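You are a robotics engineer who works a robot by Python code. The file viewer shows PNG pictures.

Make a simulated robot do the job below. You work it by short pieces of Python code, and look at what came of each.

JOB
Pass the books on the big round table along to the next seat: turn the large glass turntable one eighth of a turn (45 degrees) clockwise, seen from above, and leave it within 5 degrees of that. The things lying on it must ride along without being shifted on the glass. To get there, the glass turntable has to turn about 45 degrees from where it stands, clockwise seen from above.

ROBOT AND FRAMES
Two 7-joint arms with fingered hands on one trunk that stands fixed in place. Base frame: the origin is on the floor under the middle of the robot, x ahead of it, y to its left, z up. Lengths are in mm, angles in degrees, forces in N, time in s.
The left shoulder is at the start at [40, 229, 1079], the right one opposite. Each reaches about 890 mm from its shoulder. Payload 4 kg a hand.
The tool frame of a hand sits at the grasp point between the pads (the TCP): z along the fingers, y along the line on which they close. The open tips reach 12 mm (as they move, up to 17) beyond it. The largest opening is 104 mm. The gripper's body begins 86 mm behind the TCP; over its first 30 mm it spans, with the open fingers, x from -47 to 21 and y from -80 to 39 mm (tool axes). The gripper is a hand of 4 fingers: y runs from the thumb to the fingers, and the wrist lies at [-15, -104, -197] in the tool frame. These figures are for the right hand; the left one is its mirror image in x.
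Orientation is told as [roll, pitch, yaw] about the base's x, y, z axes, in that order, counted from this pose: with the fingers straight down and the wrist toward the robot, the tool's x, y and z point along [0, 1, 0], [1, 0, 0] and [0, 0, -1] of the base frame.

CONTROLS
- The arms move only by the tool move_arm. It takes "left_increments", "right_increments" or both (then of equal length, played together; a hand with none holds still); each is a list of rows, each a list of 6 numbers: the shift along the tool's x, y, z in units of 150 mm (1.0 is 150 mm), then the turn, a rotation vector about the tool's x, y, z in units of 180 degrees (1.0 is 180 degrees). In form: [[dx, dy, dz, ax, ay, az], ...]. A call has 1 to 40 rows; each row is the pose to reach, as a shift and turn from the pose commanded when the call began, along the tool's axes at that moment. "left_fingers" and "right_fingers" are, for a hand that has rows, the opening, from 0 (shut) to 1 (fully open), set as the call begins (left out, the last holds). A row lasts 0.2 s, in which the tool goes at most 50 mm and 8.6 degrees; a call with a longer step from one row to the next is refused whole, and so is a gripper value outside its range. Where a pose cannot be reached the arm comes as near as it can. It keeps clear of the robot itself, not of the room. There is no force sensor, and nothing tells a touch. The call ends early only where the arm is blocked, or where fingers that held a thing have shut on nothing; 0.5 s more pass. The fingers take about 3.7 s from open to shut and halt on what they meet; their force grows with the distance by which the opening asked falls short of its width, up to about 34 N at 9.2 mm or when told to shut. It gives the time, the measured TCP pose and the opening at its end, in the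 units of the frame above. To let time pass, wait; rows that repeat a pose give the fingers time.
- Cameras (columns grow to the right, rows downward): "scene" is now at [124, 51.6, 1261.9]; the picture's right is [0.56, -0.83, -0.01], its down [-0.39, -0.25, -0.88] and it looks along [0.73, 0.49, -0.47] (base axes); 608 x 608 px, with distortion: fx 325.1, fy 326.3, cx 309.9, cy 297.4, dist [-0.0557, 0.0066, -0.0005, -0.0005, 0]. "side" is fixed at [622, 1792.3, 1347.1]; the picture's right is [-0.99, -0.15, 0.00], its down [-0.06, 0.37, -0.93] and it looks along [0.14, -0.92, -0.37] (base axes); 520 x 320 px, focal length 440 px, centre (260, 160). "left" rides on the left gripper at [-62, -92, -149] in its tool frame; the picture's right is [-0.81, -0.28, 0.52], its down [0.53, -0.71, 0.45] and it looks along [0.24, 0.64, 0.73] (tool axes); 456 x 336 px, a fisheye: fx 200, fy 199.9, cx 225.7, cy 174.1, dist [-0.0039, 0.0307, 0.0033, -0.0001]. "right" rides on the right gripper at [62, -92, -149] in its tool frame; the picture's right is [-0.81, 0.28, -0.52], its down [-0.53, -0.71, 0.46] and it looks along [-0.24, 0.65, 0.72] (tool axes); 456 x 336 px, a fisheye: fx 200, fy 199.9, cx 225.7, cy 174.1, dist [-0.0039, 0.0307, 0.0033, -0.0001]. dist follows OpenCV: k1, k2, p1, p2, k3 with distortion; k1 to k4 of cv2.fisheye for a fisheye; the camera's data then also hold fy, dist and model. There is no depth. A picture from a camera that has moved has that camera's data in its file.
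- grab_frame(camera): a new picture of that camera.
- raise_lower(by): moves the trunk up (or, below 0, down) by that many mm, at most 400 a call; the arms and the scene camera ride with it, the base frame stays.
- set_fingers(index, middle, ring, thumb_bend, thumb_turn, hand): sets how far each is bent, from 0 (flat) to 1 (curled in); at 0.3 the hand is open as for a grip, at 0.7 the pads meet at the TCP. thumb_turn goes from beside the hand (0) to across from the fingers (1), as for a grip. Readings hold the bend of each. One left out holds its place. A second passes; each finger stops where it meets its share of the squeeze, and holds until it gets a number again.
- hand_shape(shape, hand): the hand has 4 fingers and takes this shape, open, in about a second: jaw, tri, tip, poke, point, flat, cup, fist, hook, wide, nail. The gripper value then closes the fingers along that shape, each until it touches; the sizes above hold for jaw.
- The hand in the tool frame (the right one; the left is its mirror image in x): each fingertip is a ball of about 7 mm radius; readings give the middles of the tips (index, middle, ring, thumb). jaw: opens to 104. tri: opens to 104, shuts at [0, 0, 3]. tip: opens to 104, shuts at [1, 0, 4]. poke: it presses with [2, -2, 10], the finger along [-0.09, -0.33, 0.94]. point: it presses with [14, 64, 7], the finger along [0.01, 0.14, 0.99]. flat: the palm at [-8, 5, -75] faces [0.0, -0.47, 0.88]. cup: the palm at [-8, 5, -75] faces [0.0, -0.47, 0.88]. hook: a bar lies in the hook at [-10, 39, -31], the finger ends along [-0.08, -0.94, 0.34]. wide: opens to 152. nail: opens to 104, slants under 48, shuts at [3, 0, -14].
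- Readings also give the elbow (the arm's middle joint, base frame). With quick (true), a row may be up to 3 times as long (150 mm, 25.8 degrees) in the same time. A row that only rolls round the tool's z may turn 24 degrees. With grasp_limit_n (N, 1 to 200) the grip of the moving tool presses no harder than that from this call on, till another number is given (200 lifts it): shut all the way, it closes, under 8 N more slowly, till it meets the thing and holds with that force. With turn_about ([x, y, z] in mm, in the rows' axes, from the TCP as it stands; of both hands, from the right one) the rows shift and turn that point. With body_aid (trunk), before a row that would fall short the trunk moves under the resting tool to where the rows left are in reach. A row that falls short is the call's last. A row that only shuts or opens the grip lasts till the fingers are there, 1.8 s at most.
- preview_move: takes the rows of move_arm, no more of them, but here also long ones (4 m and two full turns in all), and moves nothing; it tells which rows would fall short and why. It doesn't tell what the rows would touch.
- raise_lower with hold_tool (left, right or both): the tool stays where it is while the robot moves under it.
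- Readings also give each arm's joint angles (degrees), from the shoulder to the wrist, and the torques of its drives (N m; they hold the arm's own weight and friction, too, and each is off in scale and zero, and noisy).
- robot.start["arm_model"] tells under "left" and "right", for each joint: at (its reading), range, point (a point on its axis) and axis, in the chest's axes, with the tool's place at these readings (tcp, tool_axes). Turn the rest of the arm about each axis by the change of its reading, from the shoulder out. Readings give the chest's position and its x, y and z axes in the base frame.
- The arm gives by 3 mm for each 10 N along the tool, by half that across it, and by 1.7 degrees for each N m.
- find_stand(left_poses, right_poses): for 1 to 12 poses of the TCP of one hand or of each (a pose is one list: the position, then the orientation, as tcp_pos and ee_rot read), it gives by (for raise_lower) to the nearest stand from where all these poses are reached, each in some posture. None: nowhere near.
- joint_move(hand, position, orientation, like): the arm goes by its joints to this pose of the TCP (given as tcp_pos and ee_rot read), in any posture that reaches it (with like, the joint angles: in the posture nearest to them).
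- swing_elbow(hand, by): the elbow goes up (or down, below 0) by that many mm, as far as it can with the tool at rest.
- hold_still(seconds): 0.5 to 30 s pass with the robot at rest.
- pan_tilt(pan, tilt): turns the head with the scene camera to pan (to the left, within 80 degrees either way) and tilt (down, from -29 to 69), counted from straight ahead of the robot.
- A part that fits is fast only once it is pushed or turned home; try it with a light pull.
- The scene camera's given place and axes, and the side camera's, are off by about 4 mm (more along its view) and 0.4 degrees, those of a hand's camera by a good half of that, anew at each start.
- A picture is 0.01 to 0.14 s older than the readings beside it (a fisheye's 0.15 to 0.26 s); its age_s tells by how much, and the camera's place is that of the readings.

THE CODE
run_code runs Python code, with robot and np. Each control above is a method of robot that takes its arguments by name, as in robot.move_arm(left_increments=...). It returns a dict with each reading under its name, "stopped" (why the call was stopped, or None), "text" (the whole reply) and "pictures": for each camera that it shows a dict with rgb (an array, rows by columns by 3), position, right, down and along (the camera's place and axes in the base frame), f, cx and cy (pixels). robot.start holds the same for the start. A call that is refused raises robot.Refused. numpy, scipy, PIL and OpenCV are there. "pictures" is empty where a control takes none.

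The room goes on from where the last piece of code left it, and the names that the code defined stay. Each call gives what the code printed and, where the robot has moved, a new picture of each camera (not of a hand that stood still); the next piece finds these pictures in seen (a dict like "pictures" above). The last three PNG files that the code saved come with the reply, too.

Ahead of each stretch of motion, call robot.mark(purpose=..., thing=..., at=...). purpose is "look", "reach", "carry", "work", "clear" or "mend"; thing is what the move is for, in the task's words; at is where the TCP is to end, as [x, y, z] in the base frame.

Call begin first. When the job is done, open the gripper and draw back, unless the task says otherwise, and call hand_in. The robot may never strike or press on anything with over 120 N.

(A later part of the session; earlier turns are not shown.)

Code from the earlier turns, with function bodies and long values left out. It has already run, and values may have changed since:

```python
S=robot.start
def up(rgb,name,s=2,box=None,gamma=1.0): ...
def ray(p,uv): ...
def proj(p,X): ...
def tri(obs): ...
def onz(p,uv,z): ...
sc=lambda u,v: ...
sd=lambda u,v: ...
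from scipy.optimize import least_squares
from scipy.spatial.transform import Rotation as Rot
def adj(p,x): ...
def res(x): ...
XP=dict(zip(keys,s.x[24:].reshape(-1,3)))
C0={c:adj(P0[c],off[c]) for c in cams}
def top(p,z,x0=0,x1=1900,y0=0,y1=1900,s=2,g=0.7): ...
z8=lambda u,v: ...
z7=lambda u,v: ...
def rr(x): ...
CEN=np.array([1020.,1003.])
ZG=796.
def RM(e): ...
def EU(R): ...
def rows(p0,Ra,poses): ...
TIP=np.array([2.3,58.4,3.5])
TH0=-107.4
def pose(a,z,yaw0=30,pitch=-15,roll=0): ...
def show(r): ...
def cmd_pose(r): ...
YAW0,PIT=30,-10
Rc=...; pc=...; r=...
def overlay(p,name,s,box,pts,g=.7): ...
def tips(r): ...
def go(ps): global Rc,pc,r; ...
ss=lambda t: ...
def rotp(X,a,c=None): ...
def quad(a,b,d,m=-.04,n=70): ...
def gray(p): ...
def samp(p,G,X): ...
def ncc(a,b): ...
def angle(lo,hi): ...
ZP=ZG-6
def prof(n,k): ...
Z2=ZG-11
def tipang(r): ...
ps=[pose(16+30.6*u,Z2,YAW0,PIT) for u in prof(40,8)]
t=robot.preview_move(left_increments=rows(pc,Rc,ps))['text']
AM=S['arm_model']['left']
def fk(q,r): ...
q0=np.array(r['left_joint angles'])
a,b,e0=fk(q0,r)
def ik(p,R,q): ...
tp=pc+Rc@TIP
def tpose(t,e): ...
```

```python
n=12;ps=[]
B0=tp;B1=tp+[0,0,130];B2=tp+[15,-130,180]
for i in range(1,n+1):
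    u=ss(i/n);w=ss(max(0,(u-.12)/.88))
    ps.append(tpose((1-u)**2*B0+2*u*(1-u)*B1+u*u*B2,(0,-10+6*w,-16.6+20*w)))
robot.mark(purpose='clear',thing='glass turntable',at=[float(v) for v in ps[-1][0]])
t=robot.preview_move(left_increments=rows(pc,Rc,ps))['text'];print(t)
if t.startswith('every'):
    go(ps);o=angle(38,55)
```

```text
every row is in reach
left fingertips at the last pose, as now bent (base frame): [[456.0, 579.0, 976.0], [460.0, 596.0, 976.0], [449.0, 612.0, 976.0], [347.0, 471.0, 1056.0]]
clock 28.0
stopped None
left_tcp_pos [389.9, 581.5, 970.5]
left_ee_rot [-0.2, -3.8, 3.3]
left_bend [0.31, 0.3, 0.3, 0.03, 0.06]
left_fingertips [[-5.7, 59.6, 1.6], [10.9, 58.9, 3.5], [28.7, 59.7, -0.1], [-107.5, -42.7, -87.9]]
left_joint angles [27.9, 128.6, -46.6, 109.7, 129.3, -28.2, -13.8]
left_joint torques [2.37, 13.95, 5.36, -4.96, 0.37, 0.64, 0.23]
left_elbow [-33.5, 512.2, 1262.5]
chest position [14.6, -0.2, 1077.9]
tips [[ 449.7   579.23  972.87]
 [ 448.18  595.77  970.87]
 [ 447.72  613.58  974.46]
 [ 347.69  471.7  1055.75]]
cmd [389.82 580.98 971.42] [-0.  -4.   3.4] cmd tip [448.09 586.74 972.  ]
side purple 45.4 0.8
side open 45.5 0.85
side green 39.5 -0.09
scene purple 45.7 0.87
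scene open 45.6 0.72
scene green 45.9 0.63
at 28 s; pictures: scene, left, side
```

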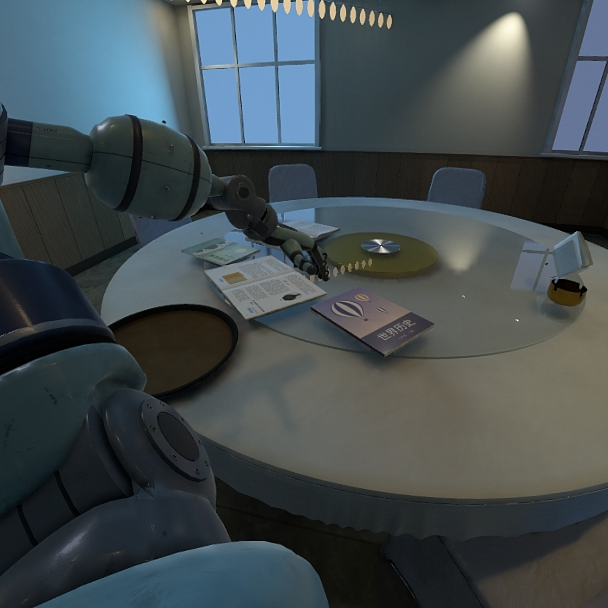

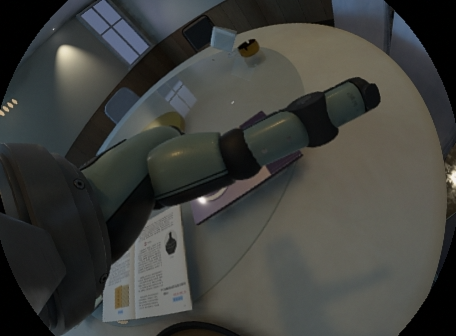

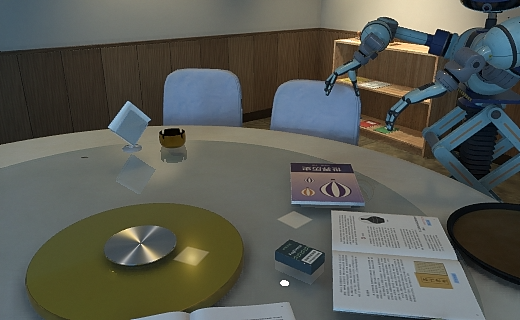

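```python
ash=tri([(C0['scene'],sc(1110,172)),(C0['side'],sd(42,462))])[0]
extra=np.vstack([ash,onz(C0['side'],[sd(755,572),sd(851,564),sd(861,591),sd(762,598)],820),onz(C0['side'],[sd(903,668),sd(1226,770),sd(613,912)],810)])
pts=rotp(np.vstack([list(XP.values()),extra]),45.5)
overlay(o['side'],'a.png',3,(0,80,520,320),pts)
overlay(o['scene'],'b.png',3,(90,190,608,410),pts)
```

```text
at 28 s; pictures: a.png, b.png
```

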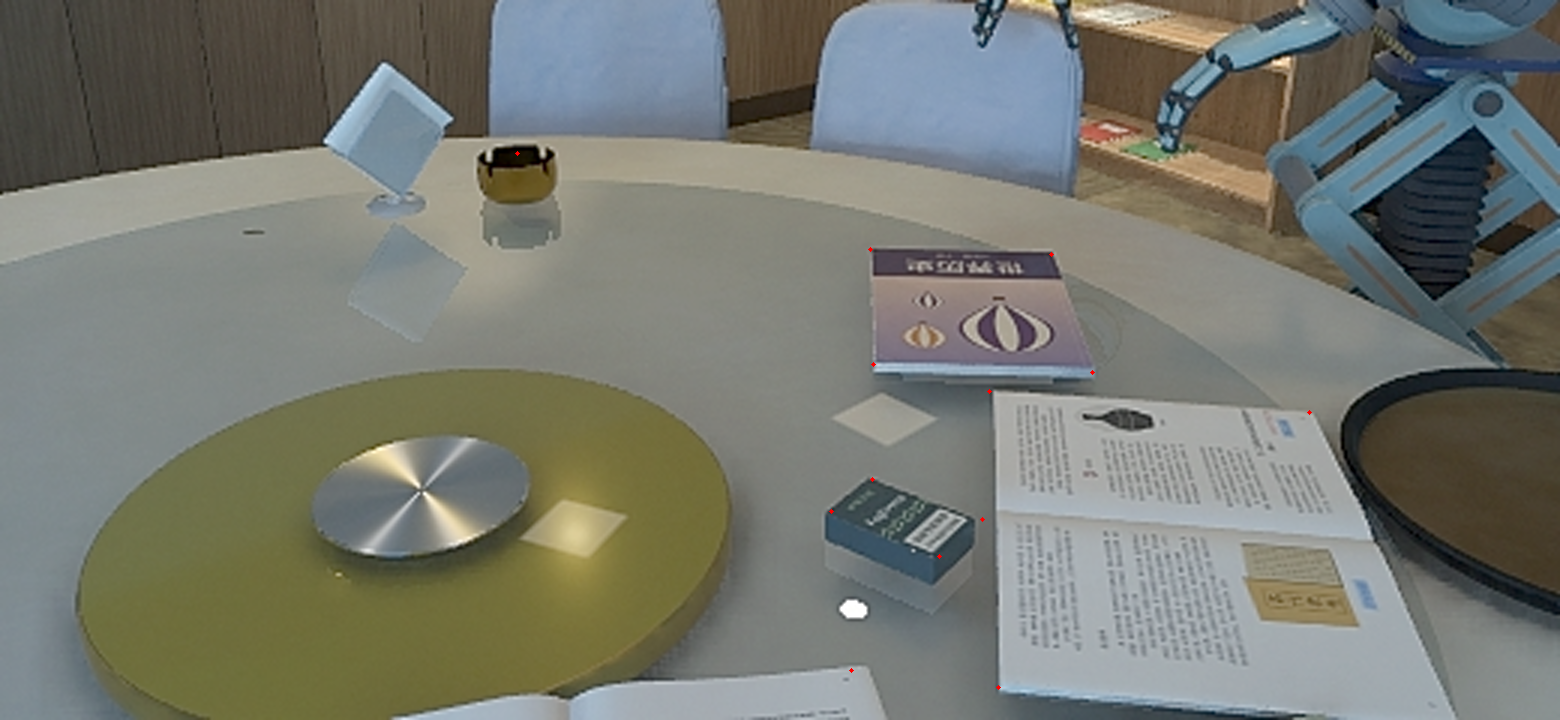

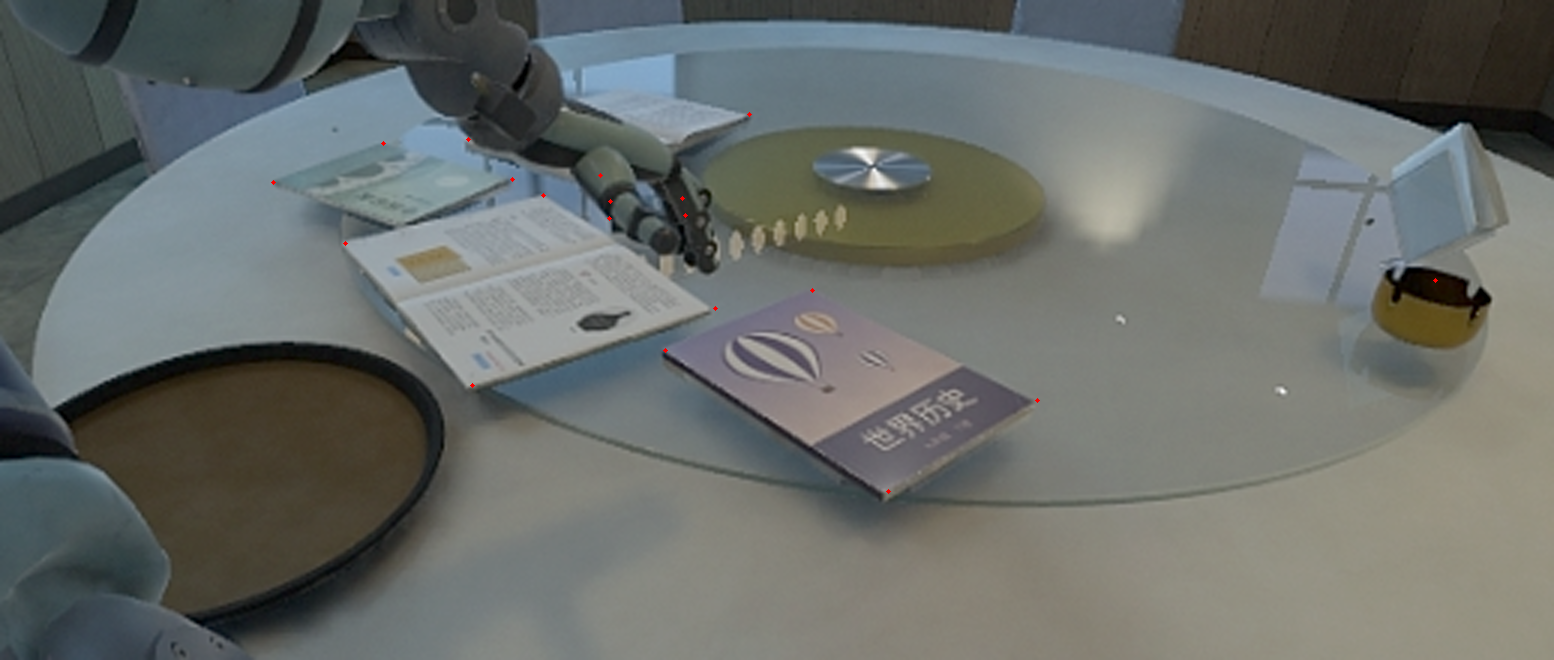

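Request:
hand_in()

```text
Handed in.
```

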